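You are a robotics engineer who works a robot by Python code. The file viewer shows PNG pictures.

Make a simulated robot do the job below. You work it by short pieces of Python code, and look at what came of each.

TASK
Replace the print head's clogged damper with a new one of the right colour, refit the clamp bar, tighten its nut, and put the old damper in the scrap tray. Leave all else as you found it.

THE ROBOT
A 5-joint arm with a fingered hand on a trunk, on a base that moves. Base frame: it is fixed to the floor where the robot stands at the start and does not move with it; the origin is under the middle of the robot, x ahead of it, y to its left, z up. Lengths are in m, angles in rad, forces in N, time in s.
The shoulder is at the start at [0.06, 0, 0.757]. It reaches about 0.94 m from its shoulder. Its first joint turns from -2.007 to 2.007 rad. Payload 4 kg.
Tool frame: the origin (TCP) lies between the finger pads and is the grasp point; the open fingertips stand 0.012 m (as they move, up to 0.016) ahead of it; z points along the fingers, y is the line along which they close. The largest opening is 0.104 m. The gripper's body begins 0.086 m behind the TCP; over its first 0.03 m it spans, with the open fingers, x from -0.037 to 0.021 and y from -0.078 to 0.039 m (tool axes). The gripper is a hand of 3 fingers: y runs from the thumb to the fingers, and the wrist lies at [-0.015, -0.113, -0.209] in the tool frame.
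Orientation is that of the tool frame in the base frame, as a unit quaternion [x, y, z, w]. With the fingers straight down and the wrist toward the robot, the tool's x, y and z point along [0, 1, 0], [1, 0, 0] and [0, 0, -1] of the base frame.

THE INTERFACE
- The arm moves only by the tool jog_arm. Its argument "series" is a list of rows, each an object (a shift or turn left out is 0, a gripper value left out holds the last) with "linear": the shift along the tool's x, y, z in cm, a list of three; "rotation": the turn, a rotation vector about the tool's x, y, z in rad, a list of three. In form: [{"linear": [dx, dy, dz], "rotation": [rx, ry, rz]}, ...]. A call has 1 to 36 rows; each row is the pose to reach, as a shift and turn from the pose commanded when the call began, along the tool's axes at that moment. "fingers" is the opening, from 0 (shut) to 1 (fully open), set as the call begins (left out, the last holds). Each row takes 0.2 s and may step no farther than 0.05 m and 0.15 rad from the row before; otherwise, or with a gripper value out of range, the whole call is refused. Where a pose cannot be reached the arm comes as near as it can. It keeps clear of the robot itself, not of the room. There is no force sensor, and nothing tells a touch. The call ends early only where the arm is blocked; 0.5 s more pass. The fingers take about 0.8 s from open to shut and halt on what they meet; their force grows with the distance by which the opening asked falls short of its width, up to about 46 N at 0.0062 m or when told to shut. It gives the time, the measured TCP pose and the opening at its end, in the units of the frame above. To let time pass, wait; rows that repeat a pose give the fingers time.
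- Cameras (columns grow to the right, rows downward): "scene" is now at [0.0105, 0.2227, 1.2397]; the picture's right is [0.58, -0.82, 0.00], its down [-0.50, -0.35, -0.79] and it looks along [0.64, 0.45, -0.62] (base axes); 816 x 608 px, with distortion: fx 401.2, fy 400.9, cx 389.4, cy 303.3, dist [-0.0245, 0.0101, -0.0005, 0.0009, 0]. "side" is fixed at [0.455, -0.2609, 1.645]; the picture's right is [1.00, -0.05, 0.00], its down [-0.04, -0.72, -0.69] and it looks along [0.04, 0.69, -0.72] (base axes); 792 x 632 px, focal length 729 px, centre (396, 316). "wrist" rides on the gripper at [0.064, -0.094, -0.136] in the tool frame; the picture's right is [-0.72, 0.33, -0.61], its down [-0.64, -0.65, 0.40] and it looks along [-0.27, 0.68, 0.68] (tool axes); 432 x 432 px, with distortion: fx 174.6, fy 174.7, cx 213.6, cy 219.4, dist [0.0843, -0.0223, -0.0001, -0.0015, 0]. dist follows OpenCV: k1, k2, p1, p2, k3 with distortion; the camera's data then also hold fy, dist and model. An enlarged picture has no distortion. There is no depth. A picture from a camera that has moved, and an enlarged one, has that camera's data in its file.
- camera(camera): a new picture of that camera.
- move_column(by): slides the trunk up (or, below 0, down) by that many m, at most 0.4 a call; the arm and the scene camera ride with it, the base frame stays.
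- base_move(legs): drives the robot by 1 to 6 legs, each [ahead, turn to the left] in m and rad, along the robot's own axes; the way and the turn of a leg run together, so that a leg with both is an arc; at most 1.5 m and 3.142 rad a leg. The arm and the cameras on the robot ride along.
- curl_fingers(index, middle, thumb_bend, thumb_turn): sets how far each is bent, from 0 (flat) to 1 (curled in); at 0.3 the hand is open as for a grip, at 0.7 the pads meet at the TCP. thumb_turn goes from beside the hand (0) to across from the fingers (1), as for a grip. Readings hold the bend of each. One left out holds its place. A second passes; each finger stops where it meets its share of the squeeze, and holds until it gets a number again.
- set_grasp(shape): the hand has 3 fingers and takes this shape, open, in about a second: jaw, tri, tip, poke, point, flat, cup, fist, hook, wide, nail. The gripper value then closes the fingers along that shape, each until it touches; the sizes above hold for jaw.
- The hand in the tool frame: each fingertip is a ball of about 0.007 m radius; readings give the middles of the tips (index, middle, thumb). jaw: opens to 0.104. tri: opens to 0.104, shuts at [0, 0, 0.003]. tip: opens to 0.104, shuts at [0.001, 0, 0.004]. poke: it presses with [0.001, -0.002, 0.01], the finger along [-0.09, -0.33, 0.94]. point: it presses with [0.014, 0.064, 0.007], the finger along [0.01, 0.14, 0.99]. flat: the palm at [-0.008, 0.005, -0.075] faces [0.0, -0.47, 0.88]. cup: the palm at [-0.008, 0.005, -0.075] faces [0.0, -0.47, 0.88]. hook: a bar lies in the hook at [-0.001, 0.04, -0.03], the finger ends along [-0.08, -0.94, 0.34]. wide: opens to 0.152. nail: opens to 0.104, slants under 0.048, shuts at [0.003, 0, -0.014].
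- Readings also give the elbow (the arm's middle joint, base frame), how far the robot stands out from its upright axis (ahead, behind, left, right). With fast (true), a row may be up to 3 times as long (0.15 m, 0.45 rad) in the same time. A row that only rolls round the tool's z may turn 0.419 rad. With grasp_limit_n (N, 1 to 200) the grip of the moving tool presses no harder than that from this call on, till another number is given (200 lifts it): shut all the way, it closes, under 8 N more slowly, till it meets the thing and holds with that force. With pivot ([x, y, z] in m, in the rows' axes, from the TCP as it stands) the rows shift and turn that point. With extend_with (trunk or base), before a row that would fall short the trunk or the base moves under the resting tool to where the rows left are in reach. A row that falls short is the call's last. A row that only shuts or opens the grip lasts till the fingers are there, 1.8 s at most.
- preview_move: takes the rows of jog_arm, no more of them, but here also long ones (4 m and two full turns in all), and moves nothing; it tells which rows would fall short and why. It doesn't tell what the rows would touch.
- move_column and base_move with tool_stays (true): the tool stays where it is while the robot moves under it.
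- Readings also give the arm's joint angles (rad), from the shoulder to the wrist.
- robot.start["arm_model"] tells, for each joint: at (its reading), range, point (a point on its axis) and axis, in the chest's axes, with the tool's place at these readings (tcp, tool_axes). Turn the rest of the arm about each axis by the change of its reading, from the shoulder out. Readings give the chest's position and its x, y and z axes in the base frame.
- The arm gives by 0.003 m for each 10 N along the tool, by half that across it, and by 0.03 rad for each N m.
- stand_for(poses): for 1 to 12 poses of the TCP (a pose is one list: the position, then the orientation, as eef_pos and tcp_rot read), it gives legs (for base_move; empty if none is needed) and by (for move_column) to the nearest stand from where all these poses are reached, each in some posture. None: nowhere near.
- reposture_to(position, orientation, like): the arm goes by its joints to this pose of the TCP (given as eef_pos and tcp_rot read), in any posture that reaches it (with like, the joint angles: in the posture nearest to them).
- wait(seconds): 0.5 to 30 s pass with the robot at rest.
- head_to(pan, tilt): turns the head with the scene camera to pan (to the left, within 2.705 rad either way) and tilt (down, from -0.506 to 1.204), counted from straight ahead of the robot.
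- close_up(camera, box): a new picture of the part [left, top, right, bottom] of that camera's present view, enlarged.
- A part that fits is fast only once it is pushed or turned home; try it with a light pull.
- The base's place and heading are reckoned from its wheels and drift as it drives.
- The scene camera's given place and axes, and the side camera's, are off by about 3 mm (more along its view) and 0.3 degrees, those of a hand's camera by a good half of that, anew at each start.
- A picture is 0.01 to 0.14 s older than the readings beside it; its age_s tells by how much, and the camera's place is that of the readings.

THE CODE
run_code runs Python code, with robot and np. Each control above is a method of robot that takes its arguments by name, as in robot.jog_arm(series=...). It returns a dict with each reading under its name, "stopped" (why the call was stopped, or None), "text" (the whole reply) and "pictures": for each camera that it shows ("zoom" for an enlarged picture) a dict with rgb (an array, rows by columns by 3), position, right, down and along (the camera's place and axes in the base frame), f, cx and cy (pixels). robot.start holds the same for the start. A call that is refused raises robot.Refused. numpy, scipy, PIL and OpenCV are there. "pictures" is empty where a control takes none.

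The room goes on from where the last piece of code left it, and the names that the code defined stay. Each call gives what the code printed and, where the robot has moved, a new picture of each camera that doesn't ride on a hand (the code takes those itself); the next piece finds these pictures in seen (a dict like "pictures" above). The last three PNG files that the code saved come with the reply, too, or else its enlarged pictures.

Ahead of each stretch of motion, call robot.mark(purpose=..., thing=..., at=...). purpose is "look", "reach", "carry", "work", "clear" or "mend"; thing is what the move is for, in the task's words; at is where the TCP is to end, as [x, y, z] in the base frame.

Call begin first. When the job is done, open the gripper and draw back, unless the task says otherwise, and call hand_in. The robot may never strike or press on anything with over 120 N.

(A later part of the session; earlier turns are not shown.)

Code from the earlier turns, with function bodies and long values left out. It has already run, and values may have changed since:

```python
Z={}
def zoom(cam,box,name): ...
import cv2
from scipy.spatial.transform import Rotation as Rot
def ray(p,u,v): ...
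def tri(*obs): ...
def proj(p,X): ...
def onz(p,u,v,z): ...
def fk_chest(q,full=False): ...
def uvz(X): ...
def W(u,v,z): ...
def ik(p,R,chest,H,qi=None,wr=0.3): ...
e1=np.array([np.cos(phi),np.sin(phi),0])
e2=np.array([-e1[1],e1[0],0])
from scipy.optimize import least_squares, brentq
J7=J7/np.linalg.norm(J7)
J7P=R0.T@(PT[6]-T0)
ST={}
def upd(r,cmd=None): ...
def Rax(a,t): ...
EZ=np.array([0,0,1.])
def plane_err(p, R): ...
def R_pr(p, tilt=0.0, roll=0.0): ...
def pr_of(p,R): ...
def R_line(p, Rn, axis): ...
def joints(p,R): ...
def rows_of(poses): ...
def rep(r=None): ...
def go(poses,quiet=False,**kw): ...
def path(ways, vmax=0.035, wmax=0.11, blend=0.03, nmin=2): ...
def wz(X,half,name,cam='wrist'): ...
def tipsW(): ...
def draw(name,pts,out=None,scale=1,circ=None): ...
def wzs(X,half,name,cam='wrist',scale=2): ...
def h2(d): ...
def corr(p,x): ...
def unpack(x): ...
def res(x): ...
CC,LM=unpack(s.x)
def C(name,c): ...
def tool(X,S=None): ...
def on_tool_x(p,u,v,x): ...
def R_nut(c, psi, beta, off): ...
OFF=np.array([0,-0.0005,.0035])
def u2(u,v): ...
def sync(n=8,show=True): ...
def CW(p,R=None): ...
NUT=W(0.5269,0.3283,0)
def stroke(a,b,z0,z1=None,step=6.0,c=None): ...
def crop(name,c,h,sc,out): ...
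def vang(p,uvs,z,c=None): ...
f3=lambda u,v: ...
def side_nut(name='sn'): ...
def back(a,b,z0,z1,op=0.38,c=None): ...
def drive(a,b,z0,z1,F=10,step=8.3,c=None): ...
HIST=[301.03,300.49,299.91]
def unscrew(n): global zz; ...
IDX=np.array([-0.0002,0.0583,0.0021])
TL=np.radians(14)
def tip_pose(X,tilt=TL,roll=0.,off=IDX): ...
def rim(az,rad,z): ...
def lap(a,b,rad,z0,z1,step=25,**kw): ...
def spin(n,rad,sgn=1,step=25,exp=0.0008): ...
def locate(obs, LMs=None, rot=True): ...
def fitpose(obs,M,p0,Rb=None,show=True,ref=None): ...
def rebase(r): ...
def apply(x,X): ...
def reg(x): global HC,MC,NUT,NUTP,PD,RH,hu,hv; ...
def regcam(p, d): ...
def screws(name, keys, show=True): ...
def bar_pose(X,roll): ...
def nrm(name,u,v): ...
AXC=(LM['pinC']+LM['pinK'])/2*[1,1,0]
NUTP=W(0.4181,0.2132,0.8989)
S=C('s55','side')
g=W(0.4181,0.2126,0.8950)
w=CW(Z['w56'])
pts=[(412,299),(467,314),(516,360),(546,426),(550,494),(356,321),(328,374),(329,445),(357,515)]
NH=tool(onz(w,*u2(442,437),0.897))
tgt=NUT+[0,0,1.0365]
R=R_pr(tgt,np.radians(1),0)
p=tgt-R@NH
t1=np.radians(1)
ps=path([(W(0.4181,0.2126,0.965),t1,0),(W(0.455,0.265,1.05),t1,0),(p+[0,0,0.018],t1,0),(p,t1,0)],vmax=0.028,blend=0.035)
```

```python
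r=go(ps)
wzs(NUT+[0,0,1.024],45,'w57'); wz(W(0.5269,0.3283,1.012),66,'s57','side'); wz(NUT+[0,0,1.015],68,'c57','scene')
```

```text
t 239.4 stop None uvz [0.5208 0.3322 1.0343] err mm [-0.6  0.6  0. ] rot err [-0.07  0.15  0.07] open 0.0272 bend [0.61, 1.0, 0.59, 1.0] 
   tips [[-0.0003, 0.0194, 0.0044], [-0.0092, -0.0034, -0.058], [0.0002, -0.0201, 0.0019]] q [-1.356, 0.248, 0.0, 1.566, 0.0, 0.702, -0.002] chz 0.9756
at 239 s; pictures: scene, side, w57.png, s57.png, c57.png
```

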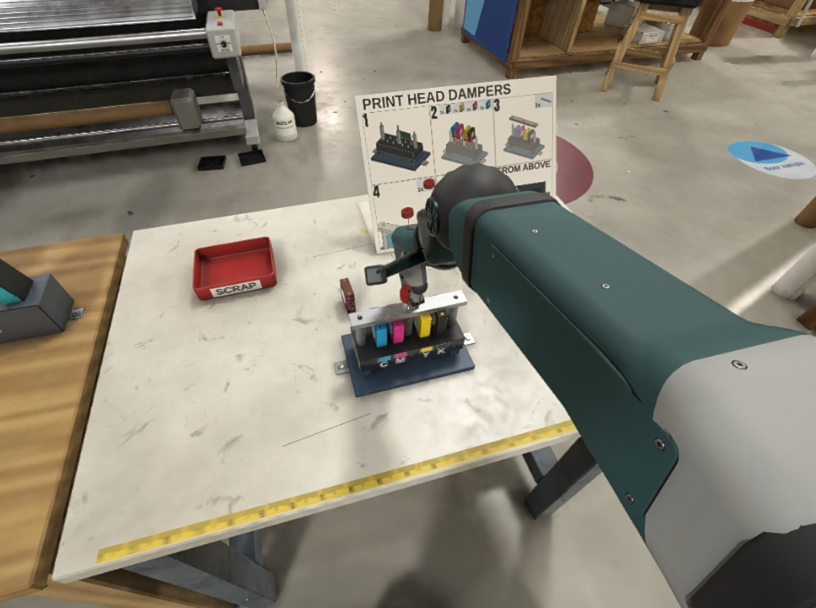

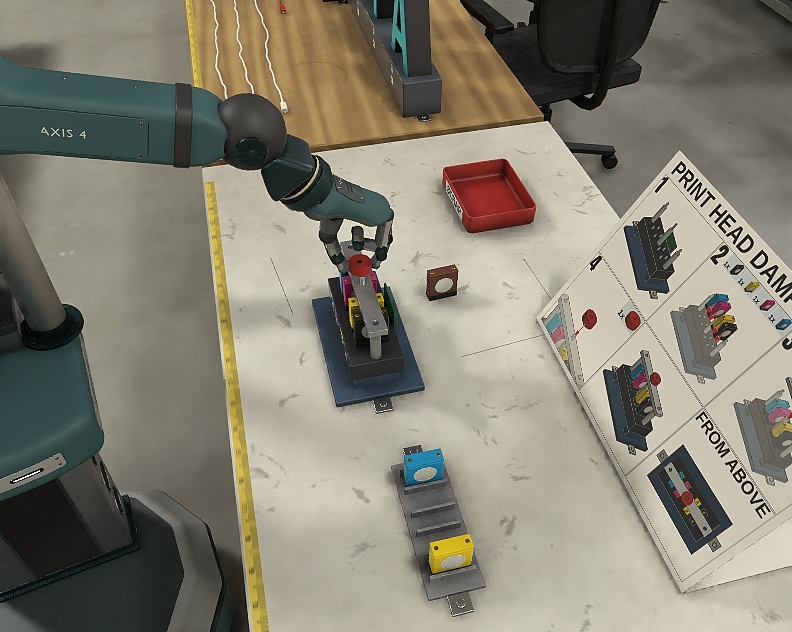

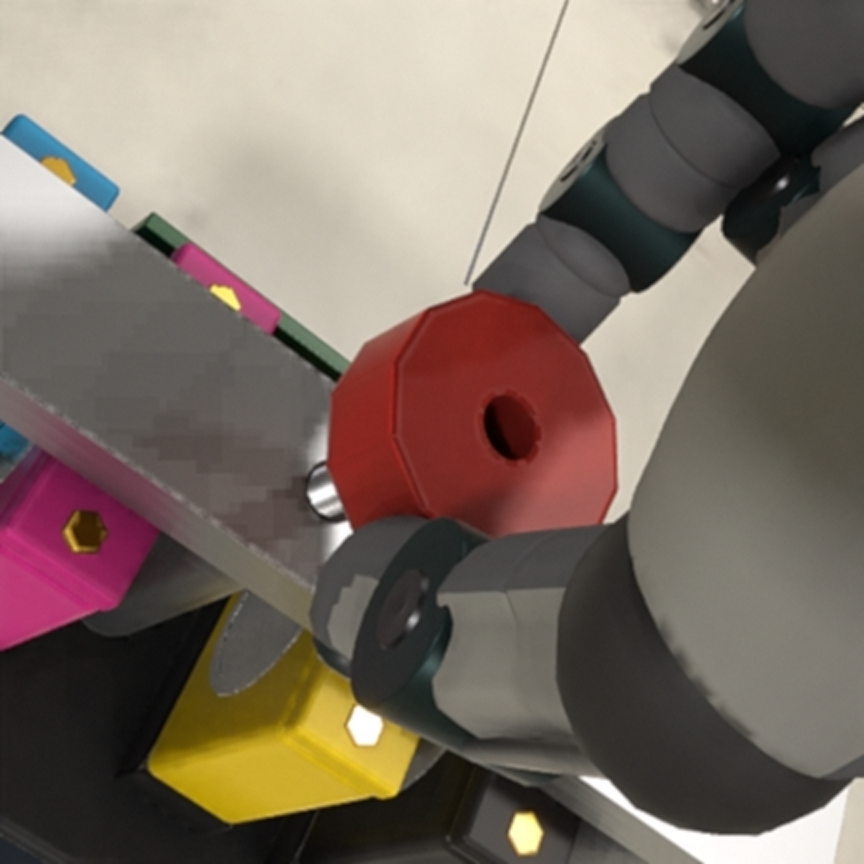

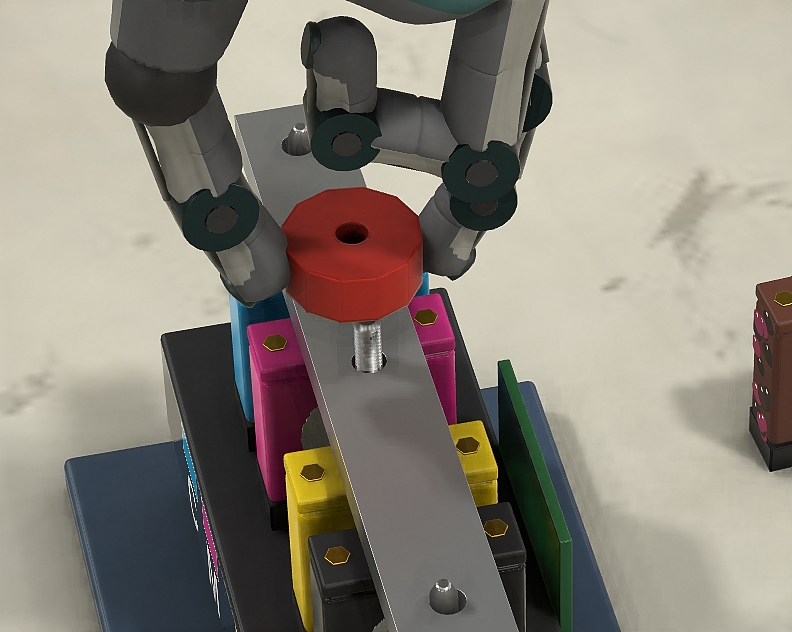

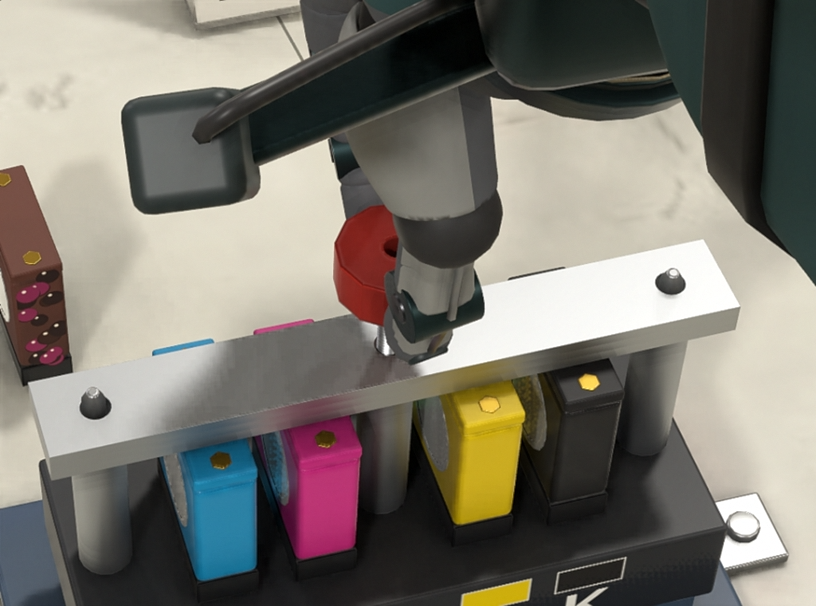

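```python
S=regcam(C('s57','side'),{'Mf':(275,343),'Mb':(426,317),'Yf':(312,472),'Yb':(469,445),'Kf':(337,555),'Kb':(496,527),'pinK':(443,583),'pinC':(299,126)})
B=regcam(C('c57','scB'),{'Cf':(220,460),'Mf':(325,439),'Yf':(489,404),'Kf':(589,382),'pinK':(673,272),'pinC':(92,391)})
w=regcam(CW(Z['w57']),h2({'Mf':(85,531),'Yf':(365,725),'Kf':(525,832)}))
for o in ([(S,351.5,233),(w,*u2(512,426))],[(S,351.5,233),(B,396,246)],[(S,351.5,233),(B,396,246),(w,*u2(512,426))]):
    X,e=tri(*o); print(uvz(X),e)
print('stud base',uvz(onz(S,368.5,361,1.0012)))
pts=[(477,292),(536,308),(583,353),(614,419),(617,487),(424,313),(396,366),(396,438),(426,508)]
X,e=tri((S,351.5,233),(w,*u2(512,426)))
vang(w,[u2(*p) for p in pts],X[2])
sp=[(328,189),(365,187),(399,198),(420,221),(421,250),(407,266),(376,280),(337,281),(303,268),(283,243),(282,225),(298,202)]
vang(S,sp,X[2])
# reference: free nut resting on the thread start
from PIL import Image
Image.fromarray(Z['nut_rest_side']['rgb']).save('a.png')
im=cv2.resize(Z['s57']['rgb'][150:400,230:480],None,fx=4,fy=4,interpolation=cv2.INTER_CUBIC); Image.fromarray(im).save('b.png')
im=cv2.resize(Z['c57']['rgb'][170:400,290:520],None,fx=4,fy=4,interpolation=cv2.INTER_CUBIC); Image.fromarray(im).save('c.png')
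```

```text
cam shift [-0.1 -0.1  0.2] res 2.0
 cam shift [ 0.1 -0.1 -0.5] res 1.0
 cam shift [0.2 0.7 1. ] res 0.7
[0.521  0.3311 1.0386] [0.0002, 0.0002]
[0.5211 0.3316 1.0383] [0.0003, 0.0003]
[0.5211 0.3314 1.0385] [0.0004, 0.0004, 0.0003]
stud base [0.5233 0.3313 1.0012]
[0.5211 0.3314 1.0386] [11.8 10.2  9.9  8.1  8.5 12.2 10.3  9.8  9.5] [14.4 14.2 14.  14.3 14.6 14.6 14.4 14.2 14.1]
[0.521  0.3307 1.0386] [ 7.9  8.   6.4  2.1 26.6  5.2  6.3  5.5  3.3 27.6  5.7  5.8] [15.2 14.9 14.6 14.5 15.2 15.3 15.3 14.9 14.5 14.6 15.  15.4]
at 239 s; pictures: a.png, b.png, c.png
```

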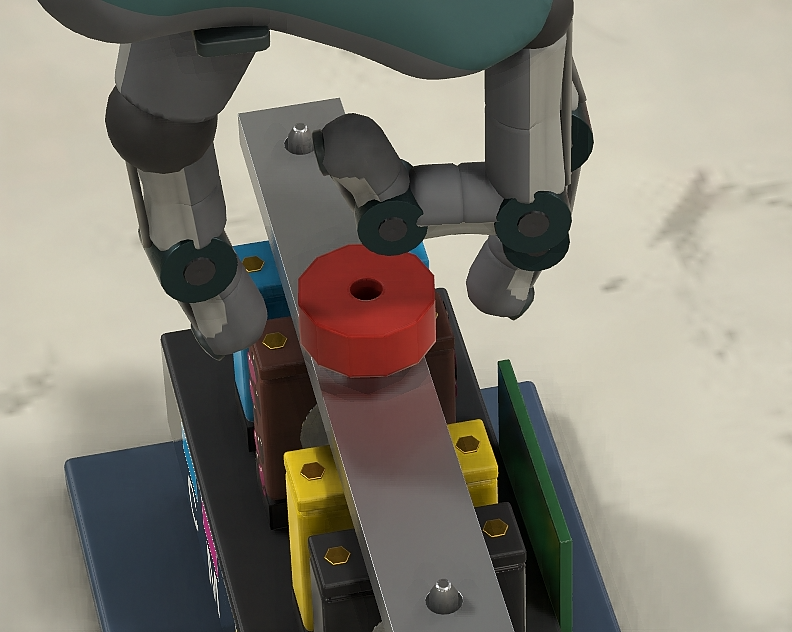

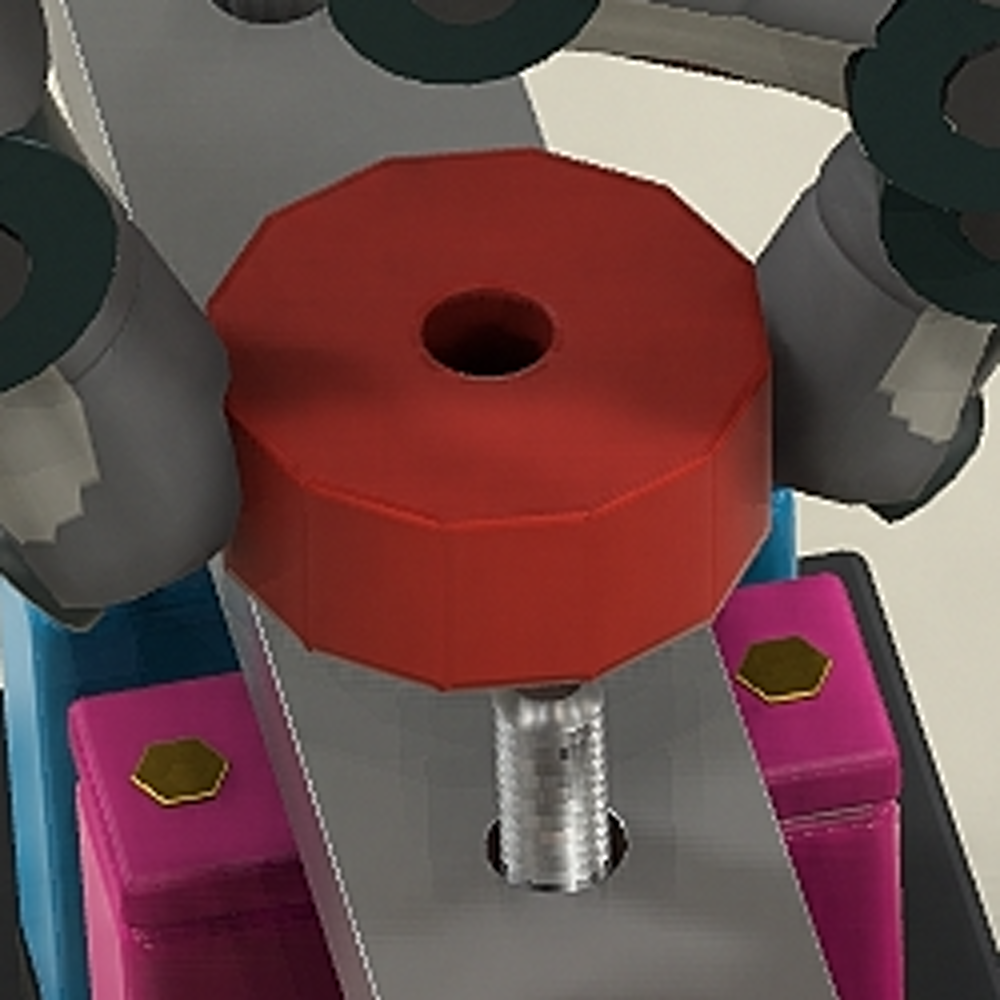

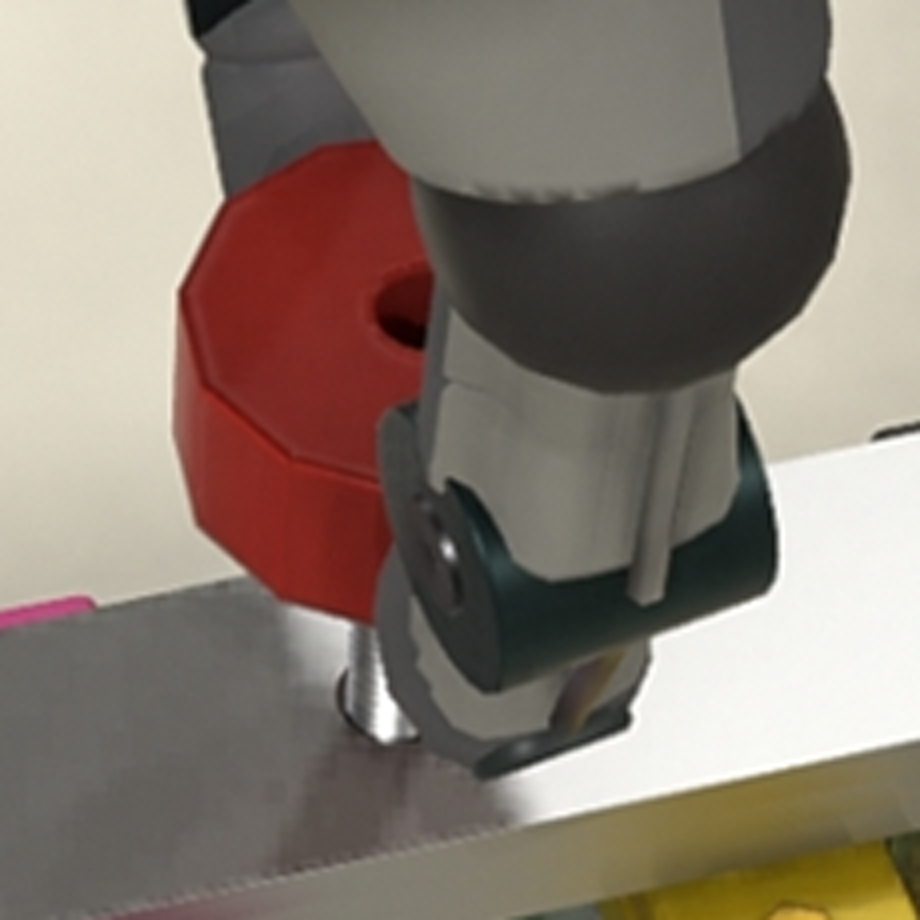

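```python
b4=lambda x,y:((x+.5)/4-.5+230,(y+.5)/4-.5+150)
c4=lambda x,y:((x+.5)/4-.5+290,(y+.5)/4-.5+170)
def fitnut(obs,X0,a0,show=True):
    # obs: (cam, uv, 't'|'b'|'c'); corners are matched to the nearest of twelve
    def pt(x,k,kind):
        R=Rot.from_rotvec(x[3]*e1+x[4]*e2).as_matrix(); a=x[5]+k*np.pi/6
        if kind=='c': return X0+x[:3]
        return X0+x[:3]+R@(x[6]*(np.cos(a)*e1+np.sin(a)*e2)-(x[7] if kind=='b' else 0)*EZ)
    x=np.r_[0,0,0,0,0,np.radians(a0),0.0148,0.012]
    for it in range(2):
        ks=[min(range(12),key=lambda k:np.linalg.norm(proj(p,pt(x,k,kd))-uv)) for p,uv,kd in obs]
        f=lambda x:np.concatenate([proj(p,pt(x,k,kd))-uv for (p,uv,kd),k in zip(obs,ks)]+[[(x[7]-0.012)*200]])
        s=least_squares(f,x,x_scale=[1e-3]*3+[.02]*3+[1e-3]*2); x=s.x
    R=Rot.from_rotvec(x[3]*e1+x[4]*e2).as_matrix()
    if show: print('top',uvz(X0+x[:3]),'axis',uvz(R@EZ),'tilt u,v',np.degrees(x[3:5]).round(1),'ang',np.degrees(x[5]).round(1)%30,'r,h',(1000*x[6:]).round(1),'rms',np.sqrt(np.mean(s.fun**2)).round(2))
    return X0+x[:3],R@EZ,np.degrees(x[5])
obs=[(S,b4(*p),'t') for p in [(385,158),(531,149),(666,186),(755,265),(770,365),(712,450),(589,516),(443,526),(306,479),(225,398),(207,308),(269,215)]]
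obs+=[(S,b4(*p),'b') for p in [(770,524),(712,622),(592,678),(445,689),(308,648),(226,567)]]+[(S,b4(487,333),'c'),(w,u2(512,426),'c')]
obs+=[(w,u2(*p),'t') for p in pts]+[(B,c4(*p),'t') for p in [(322,146),(232,200),(181,293),(205,386),(291,459)]]+[(B,c4(*p),'b') for p in [(173,425),(196,527),(283,600)]]
X,ax,an=fitnut(obs,W(0.5211,0.3314,1.0385),8)
print('bottom of bore',uvz(X-0.017*ax),'in tool',(1000*tool(X)).round(1),ST['R'].T@ax)
```

```text
top [0.5209 0.3312 1.0384] axis [ 0.0309 -0.0148  0.9994] tilt u,v [0.8 1.8] ang 9.2 r,h [14.8 11.6] rms 0.79
bottom of bore [0.5204 0.3315 1.0214] in tool [-1.   0.  -4.1] [-0.0151  0.0114 -0.9998]
at 239 s; pictures: none, as the robot has not moved
```

```python
NH=tool(X); NAX=ST['R'].T@ax
AXS=W(0.5233,0.3313,0)
def nut_pose(ztop,tilt,err=np.zeros(3)):
    T=AXS+[0,0,ztop]; p=T.copy()
    for i in range(3): R=R_pr(p,tilt,0); p=T-R@(NH-0.01*NAX)-[0,0,0.01]
    return p-err,R_pr(p-err,tilt,0)
tl=np.radians(-0.8)
p,R=nut_pose(1.0318,tl,0.6*(ST['p']-ST['cp'])); print(uvz(p),uvz(R@NAX))
r=go(path([(p+[0,0,0.002],tl,0),(p,tl,0)],vmax=0.004,wmax=0.02,blend=0.002))
print('pred',uvz(ST['p']+ST['R']@NH))
wzs(NUT+[0,0,1.024],45,'w58'); wz(W(0.5269,0.3283,1.012),66,'s58','side'); wz(NUT+[0,0,1.015],68,'c58','scene')
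```

```text
[0.5237 0.3318 1.0277] [-0.003  -0.015   0.9999]
t 240.2 stop None uvz [0.5236 0.3318 1.0278] err mm [-0.1  0.   0.1] rot err [-0.12  0.25  0.12] open 0.0272 bend [0.61, 1.0, 0.59, 1.0] 
   tips [[-0.0003, 0.0194, 0.0044], [-0.0092, -0.0034, -0.058], [0.0002, -0.0201, 0.0019]] q [-1.356, 0.241, 0.0, 1.606, 0.0, 0.639, -0.002] chz 0.9755
pred [0.5236 0.3308 1.0319]
at 240 s; pictures: scene, side, w58.png, s58.png, c58.png
```

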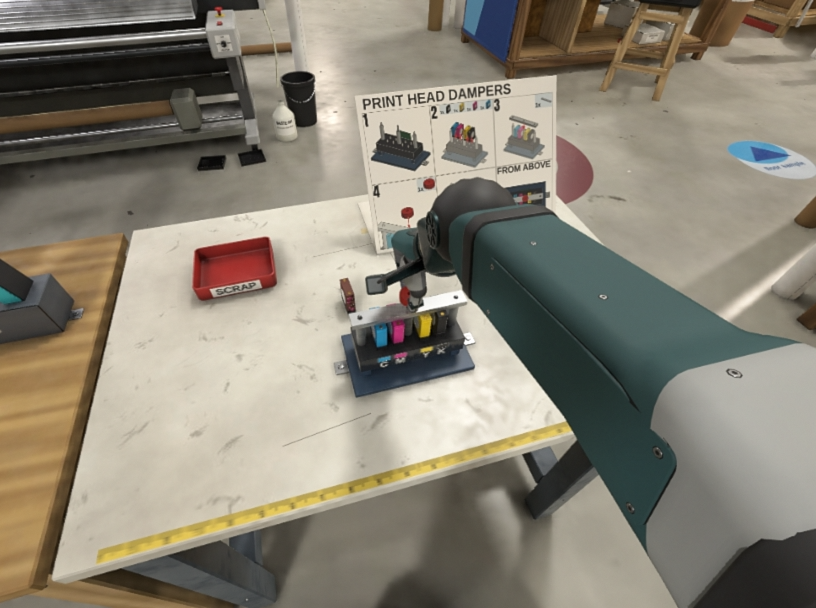

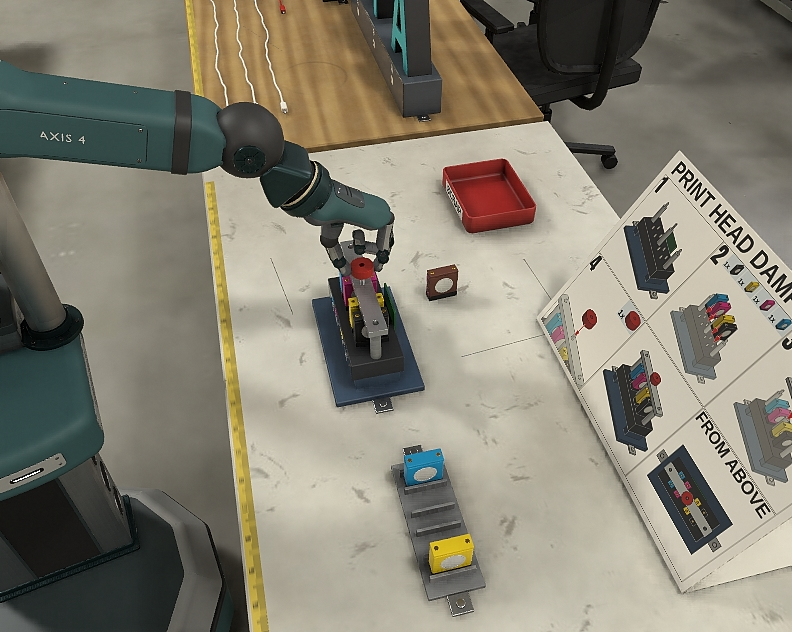

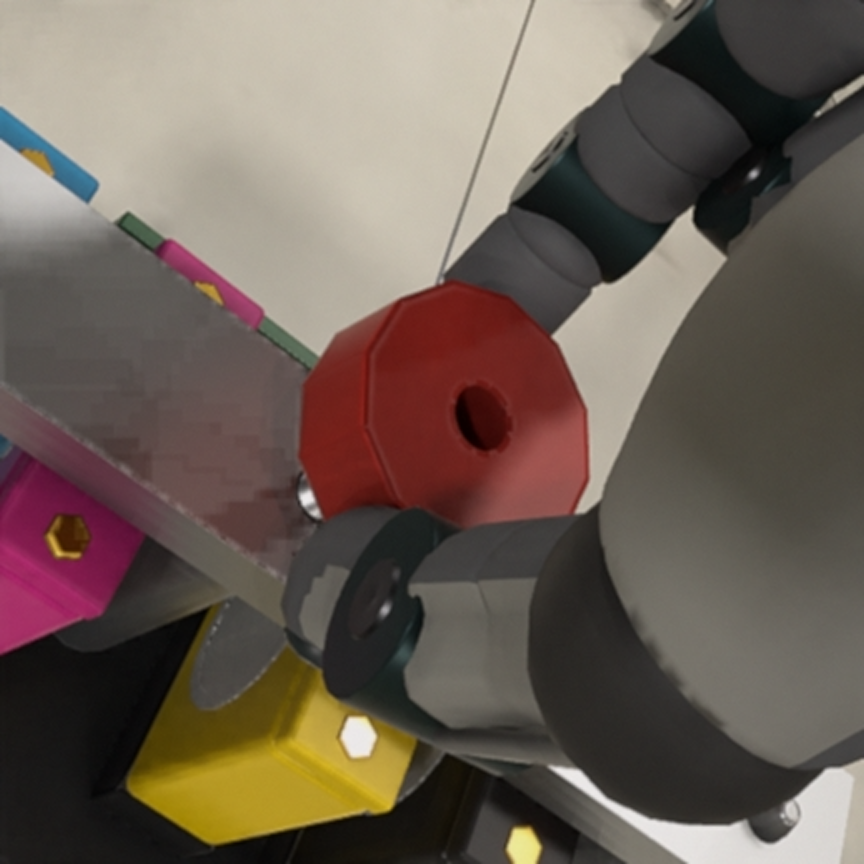

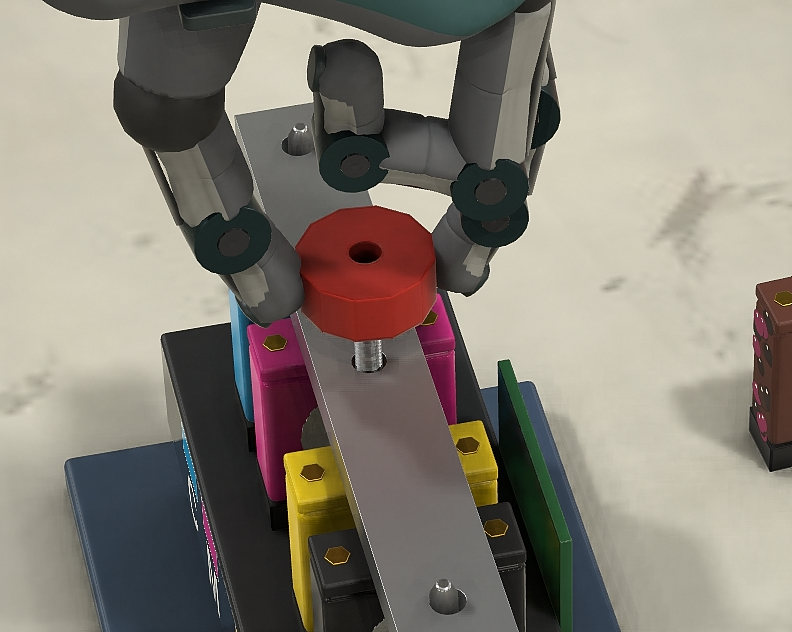

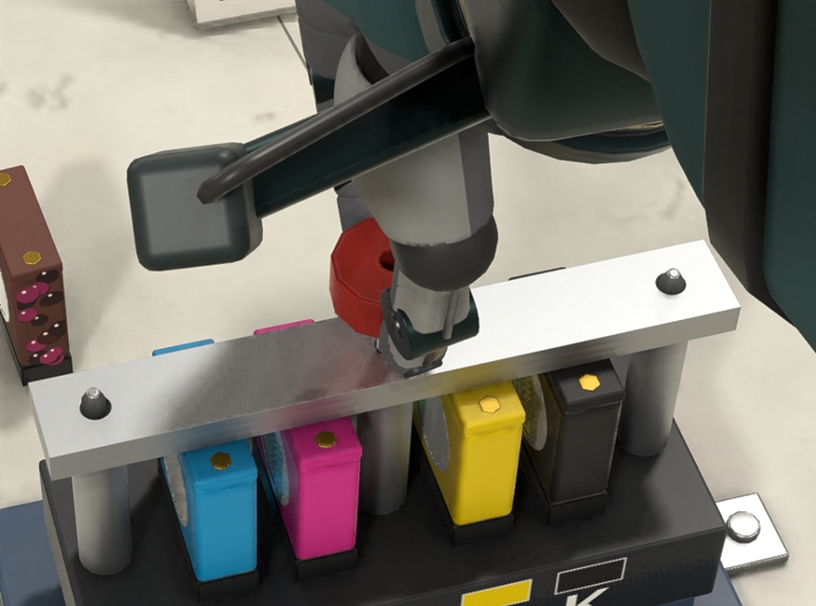

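```python
S=regcam(C('s58','side'),{'Mf':(275,343),'Yf':(312,472),'Yb':(469,445),'Kf':(337,555),'Kb':(496,527),'pinK':(443,583),'pinC':(299,126)})
B=regcam(C('c58','scB'),{'Cf':(220,460),'Mf':(325,439),'Yf':(489,404),'Kf':(589,382),'pinK':(673,272),'pinC':(92,391)})
w=regcam(CW(Z['w58']),h2({'Mf':(68,536),'Yf':(358,736),'Kf':(524,846)}))
for o in ([(S,365.5,252.5),(w,*u2(483,416))],[(S,365.5,252.5),(B,392,259)]):
    X,e=tri(*o); print(uvz(X),e)
print([proj(S,AXS+[0,0,z]).round(1) for z in (1.0185,1.0223,1.032)])
```

```text
cam shift [-0.  0.  0.] res 2.1
 cam shift [-0.1 -0.1 -0.5] res 1.0
 cam shift [-0.4  1.2  0.8] res 0.8
[0.5236 0.3315 1.0319] [0.0001, 0.0001]
[0.5236 0.3317 1.0317] [0.0001, 0.0001]
[array([366.1, 301.4]), array([365.5, 288.1]), array([364.1, 253.6])]
at 240 s; pictures: none, as the robot has not moved
```

```python
p=ST['cp']+W(-0.0002,-0.0002,-0.0102)
r=go(path([(p,tl,0)],vmax=0.003))
print('pred',uvz(ST['p']+ST['R']@NH))
wzs(NUT+[0,0,1.02],45,'w59'); wz(NUT+[0,0,1.015],68,'c59','scene'); print(side_nut('s59'))
```

```text
t 241.5 stop None uvz [0.5233 0.3322 1.0176] err mm [-0.2  0.7  0.1] rot err [-0.12  0.25  0.14] open 0.0273 bend [0.61, 1.0, 0.59, 1.0] 
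   tips [[-0.0003, 0.0194, 0.0044], [-0.0092, -0.0034, -0.058], [0.0012, -0.021, 0.0026]] q [-1.356, 0.246, 0.0, 1.625, 0.0, 0.613, -0.003] chz 0.9756
pred [0.5232 0.3313 1.0217]
(np.float64(364.8199643493761), np.float64(287.8449197860963), np.int32(561))
at 241 s; pictures: scene, side, w59.png, c59.png, s59.png
```

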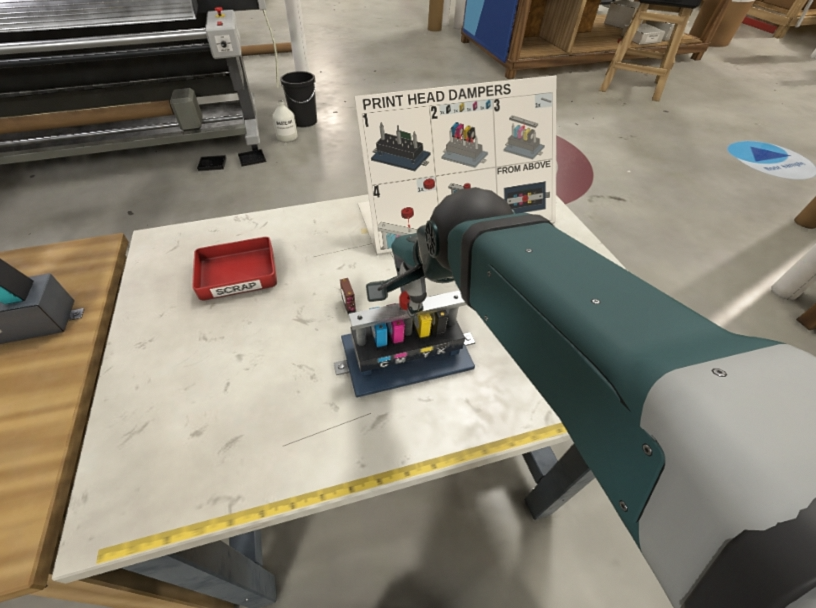

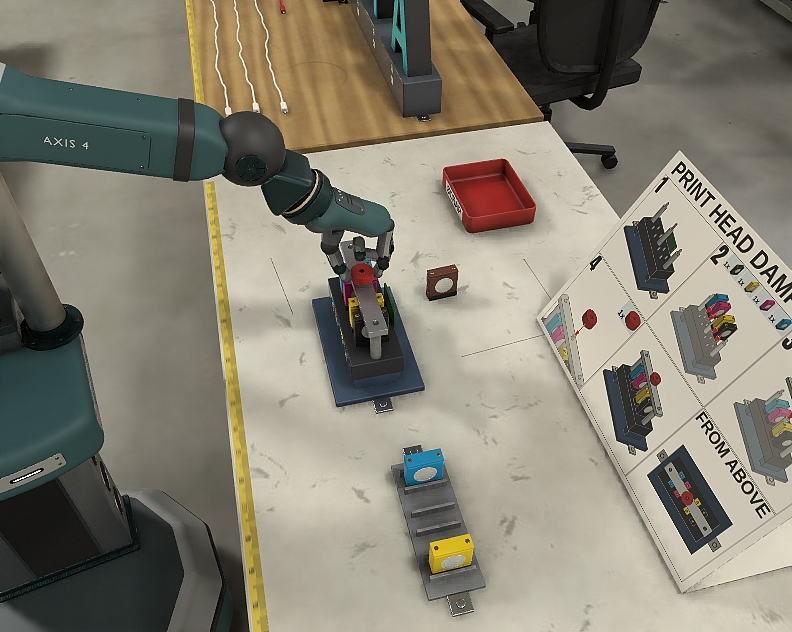

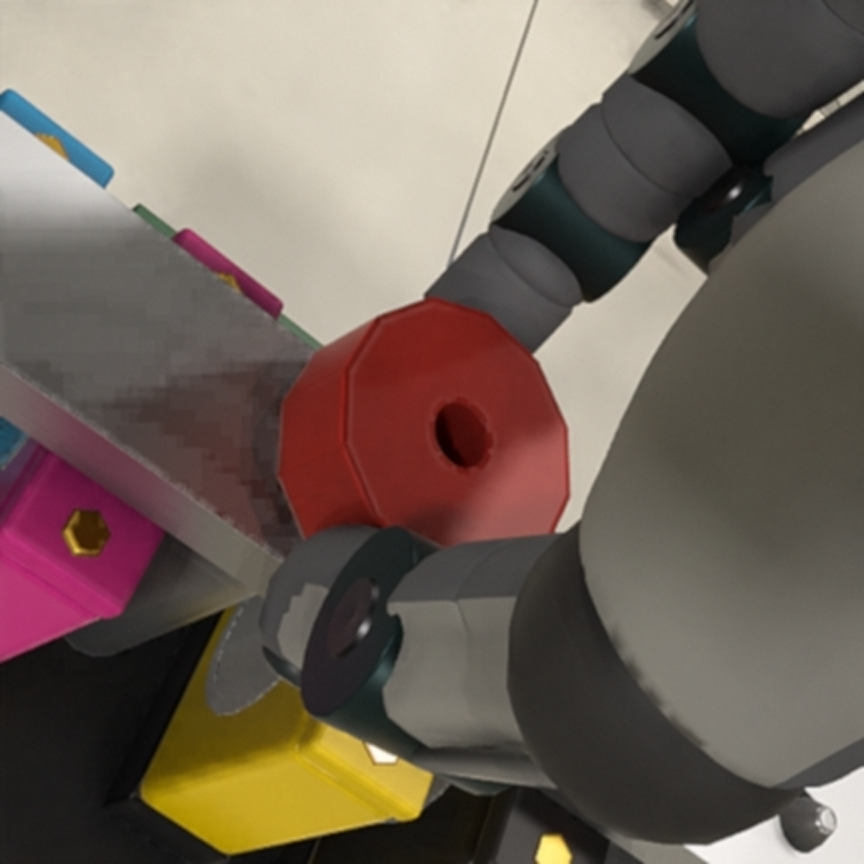

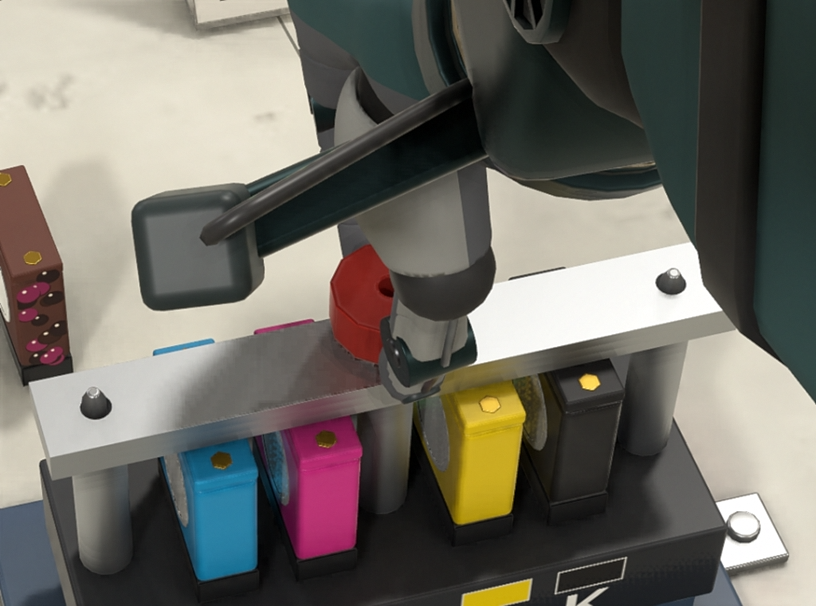

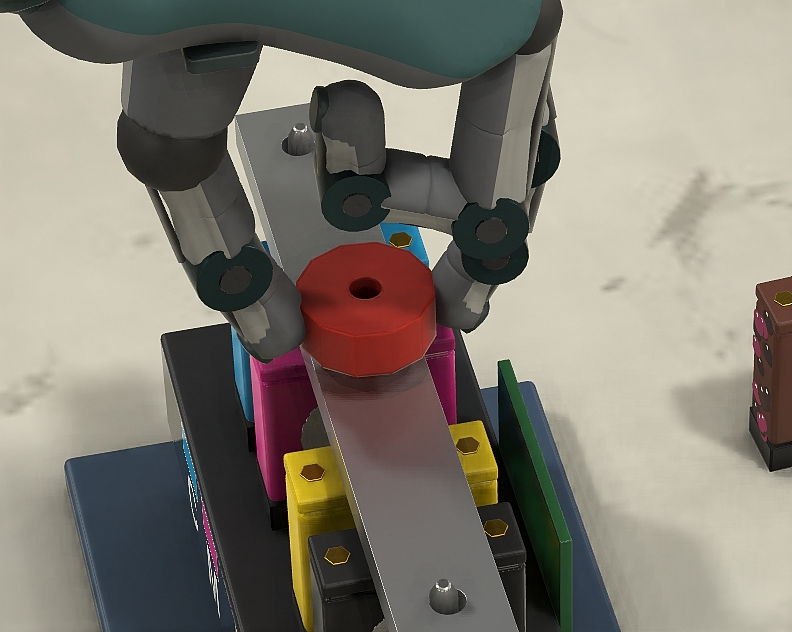

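```python
c0=ST['cp']+ST['cR']@OFF; print(uvz(c0))
for be in (-0.8,4):
    print([(ps_,round(np.degrees(R_nut(c0,np.radians(ps_),np.radians(be),OFF)[2]),1)) for ps_ in (40,30,20,10,0,-10,-20,-30,-40)])
p,R,t=R_nut(c0,0,tl,OFF); print((1000*uvz(p-ST['cp'])).round(1),np.degrees(uvz(Rot.from_matrix(R@ST['cR'].T).as_rotvec())))
print(J7,J7P,TL,IDX,HIST)
```

```text
[0.523  0.3316 1.014 ]
[(40, np.float64(-34.8)), (30, np.float64(-23.6)), (20, np.float64(-14.8)), (10, np.float64(-7.1)), (0, np.float64(0.0)), (-10, np.float64(7.2)), (-20, np.float64(15.0)), (-30, np.float64(24.2)), (-40, np.float64(36.2))]
[(40, np.float64(-31.1)), (30, np.float64(-21.0)), (20, np.float64(-13.2)), (10, np.float64(-6.4)), (0, np.float64(0.0)), (-10, np.float64(6.4)), (-20, np.float64(13.3)), (-30, np.float64(21.5)), (-40, np.float64(32.4))]
[-0. -0. -0.] [ 0.009  -0.0003 -0.0161]
[-0.      0.6018  0.7986] [-0.015  -0.0713 -0.1534] 0.24434609527920614 [-0.0002  0.0583  0.0021] [301.03, 300.49, 299.91, np.float64(299.1470588235294), np.float64(298.475499092559), np.float64(297.85036496350364), np.float64(297.22563176895306), np.float64(296.64568345323744), np.float64(296.0842490842491), np.float64(295.37226277372264), np.float64(294.7490909090909), np.float64(293.92766726943944), np.float64(293.492673992674), np.float64(292.9), 291.84, 290.15, np.float64(287.9529837251356), np.float64(288.28032786885245)]
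at 241 s; pictures: none, as the robot has not moved
```

```python
robot.mark(purpose='work',thing='nut',at=(AXS+[0,0,1.015]).tolist())
cc=c0*[1,1,0]
def stroke2(a,b,z0,z1,b0,b1,c,step=6.0):
    g=np.linspace(0,1,81); f=lambda s:R_nut(c+[0,0,z0+(z1-z0)*s],np.radians(a+(b-a)*s),b0+(b1-b0)*s,OFF)
    PR=[f(s) for s in g]; s=np.r_[0,np.cumsum([Rot.from_matrix(PR[i+1][1]@PR[i][1].T).magnitude() for i in range(80)])]
    n=int(np.ceil(np.degrees(s[-1])/step)); return [f(x)[:2] for x in np.interp(np.linspace(0,s[-1],n+1)[1:],s,g)]
ps=stroke2(0,-35,1.0138,1.0130,tl,np.radians(1),cc,step=6)
r=go(ps,fingers=0.0,grasp_limit_n=7)
wzs(NUT+[0,0,1.02],45,'w60'); wz(NUT+[0,0,1.015],68,'c60','scene'); print(side_nut('s60'))
```

```text
t 243.5 stop None uvz [0.5219 0.3301 1.0173] err mm [-0.6  0.2  1.2] rot err [-0.16 -0.18  0.04] open 0.0261 bend [0.61, 1.0, 0.6, 1.0] 
   tips [[-0.0003, 0.0194, 0.0044], [-0.0094, -0.0013, -0.0599], [0.0003, -0.0217, 0.0033]] q [-1.318, 0.154, 0.0, 1.838, 0.0, 0.368, 0.747] chz 0.9755
None
at 243 s; pictures: scene, side, w60.png, c60.png, s60.png
```

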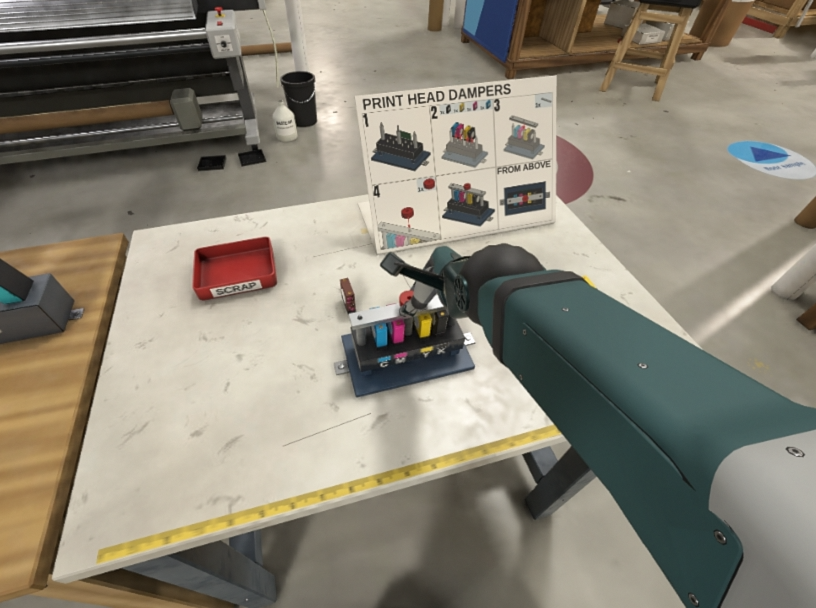

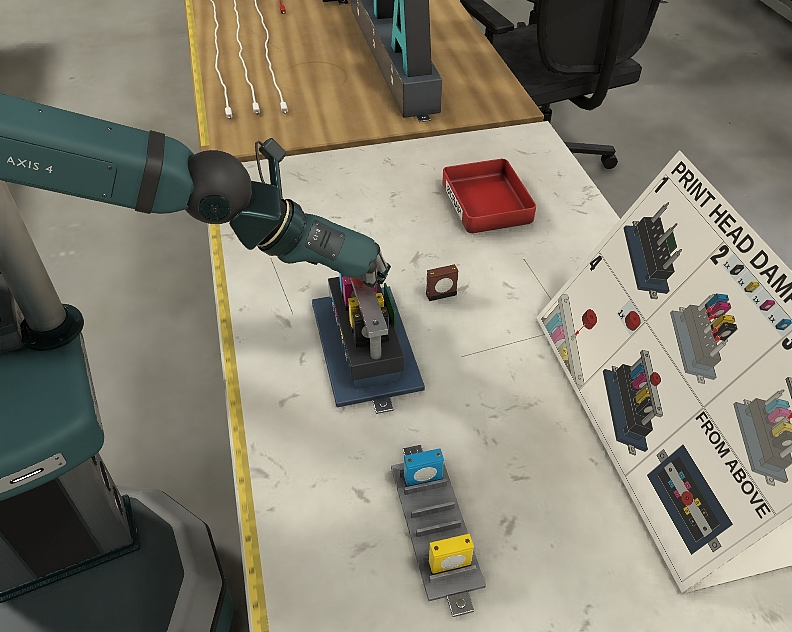

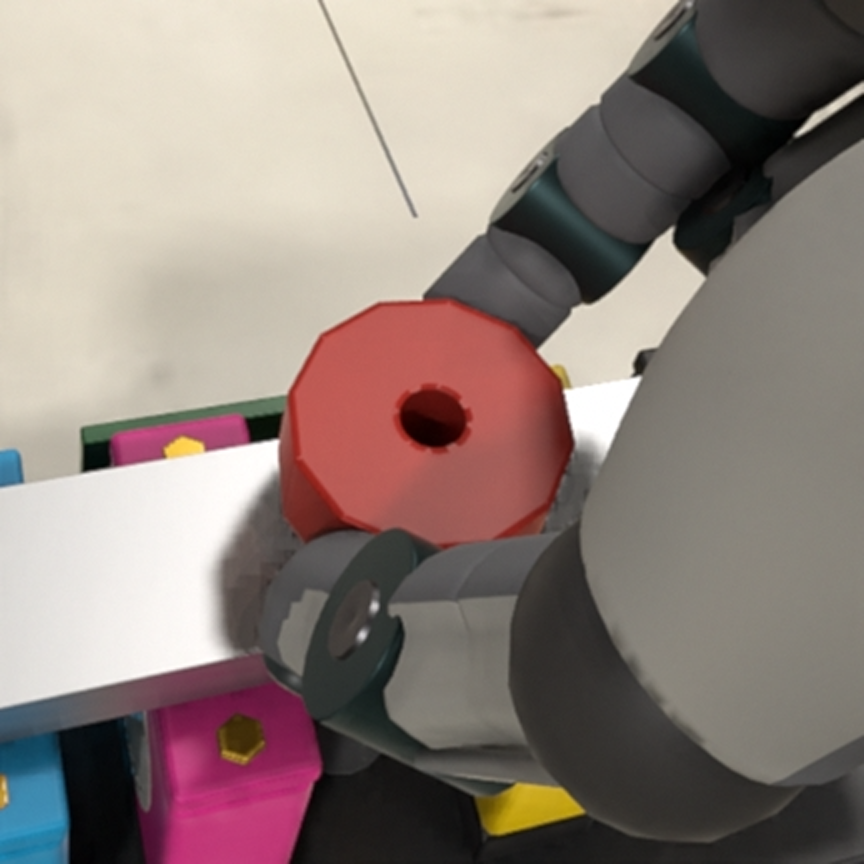

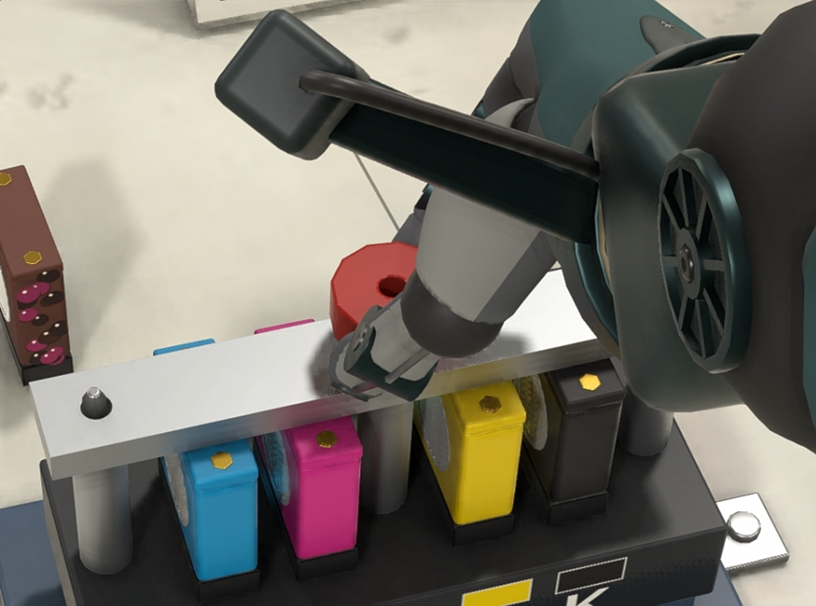

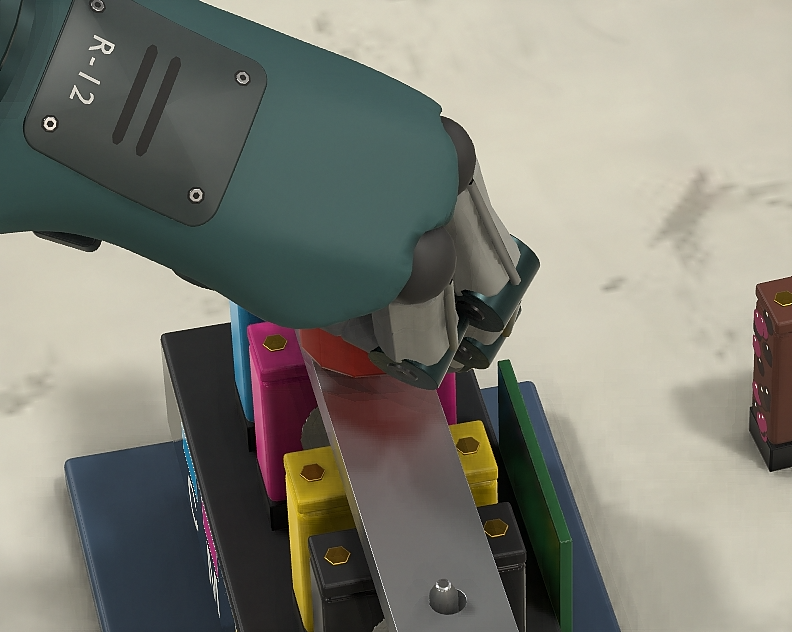

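```python
HIST.append(287.85)
z=1.0146
r=back(-35,40,1.0134,z,op=0.38); s=side_nut('sn0'); print(r['time_s'],r['stopped'],np.round(s,2)); HIST.append(s[1])
for k in range(2):
    r=drive(40,-40,z,z-0.0005,F=8); print(' drive',r['time_s'],r['stopped'],r['opening'],(1000*uvz(ST['p']-ST['cp'])).round(1),r['fingertips'][0],r['fingertips'][2])
    r=back(-40,40,z-0.0005,z-0.00016,op=0.38); s=side_nut('sn%d'%(k+1)); print(r['time_s'],r['stopped'],np.round(s,2)); z-=0.00016
    if s is None or abs(s[0]-365.4)>1.8: break
    HIST.append(s[1])
```

```text
245.7 None [365.33 288.25 546.  ]
 drive 249.3 None 0.024 [0.7 0.6 0.7] [0.0009, 0.0188, 0.0039] [0.0, -0.0201, 0.0032]
251.5 None [365.09 288.87 553.  ]
 drive 255.1 None 0.0244 [-0.2  0.5  0.2] [0.0003, 0.0202, 0.0049] [-0.0008, -0.0196, 0.0029]
257.4 None [365.1  289.57 558.  ]
at 257 s; pictures: scene, side, sn0.png, sn1.png, sn2.png
```

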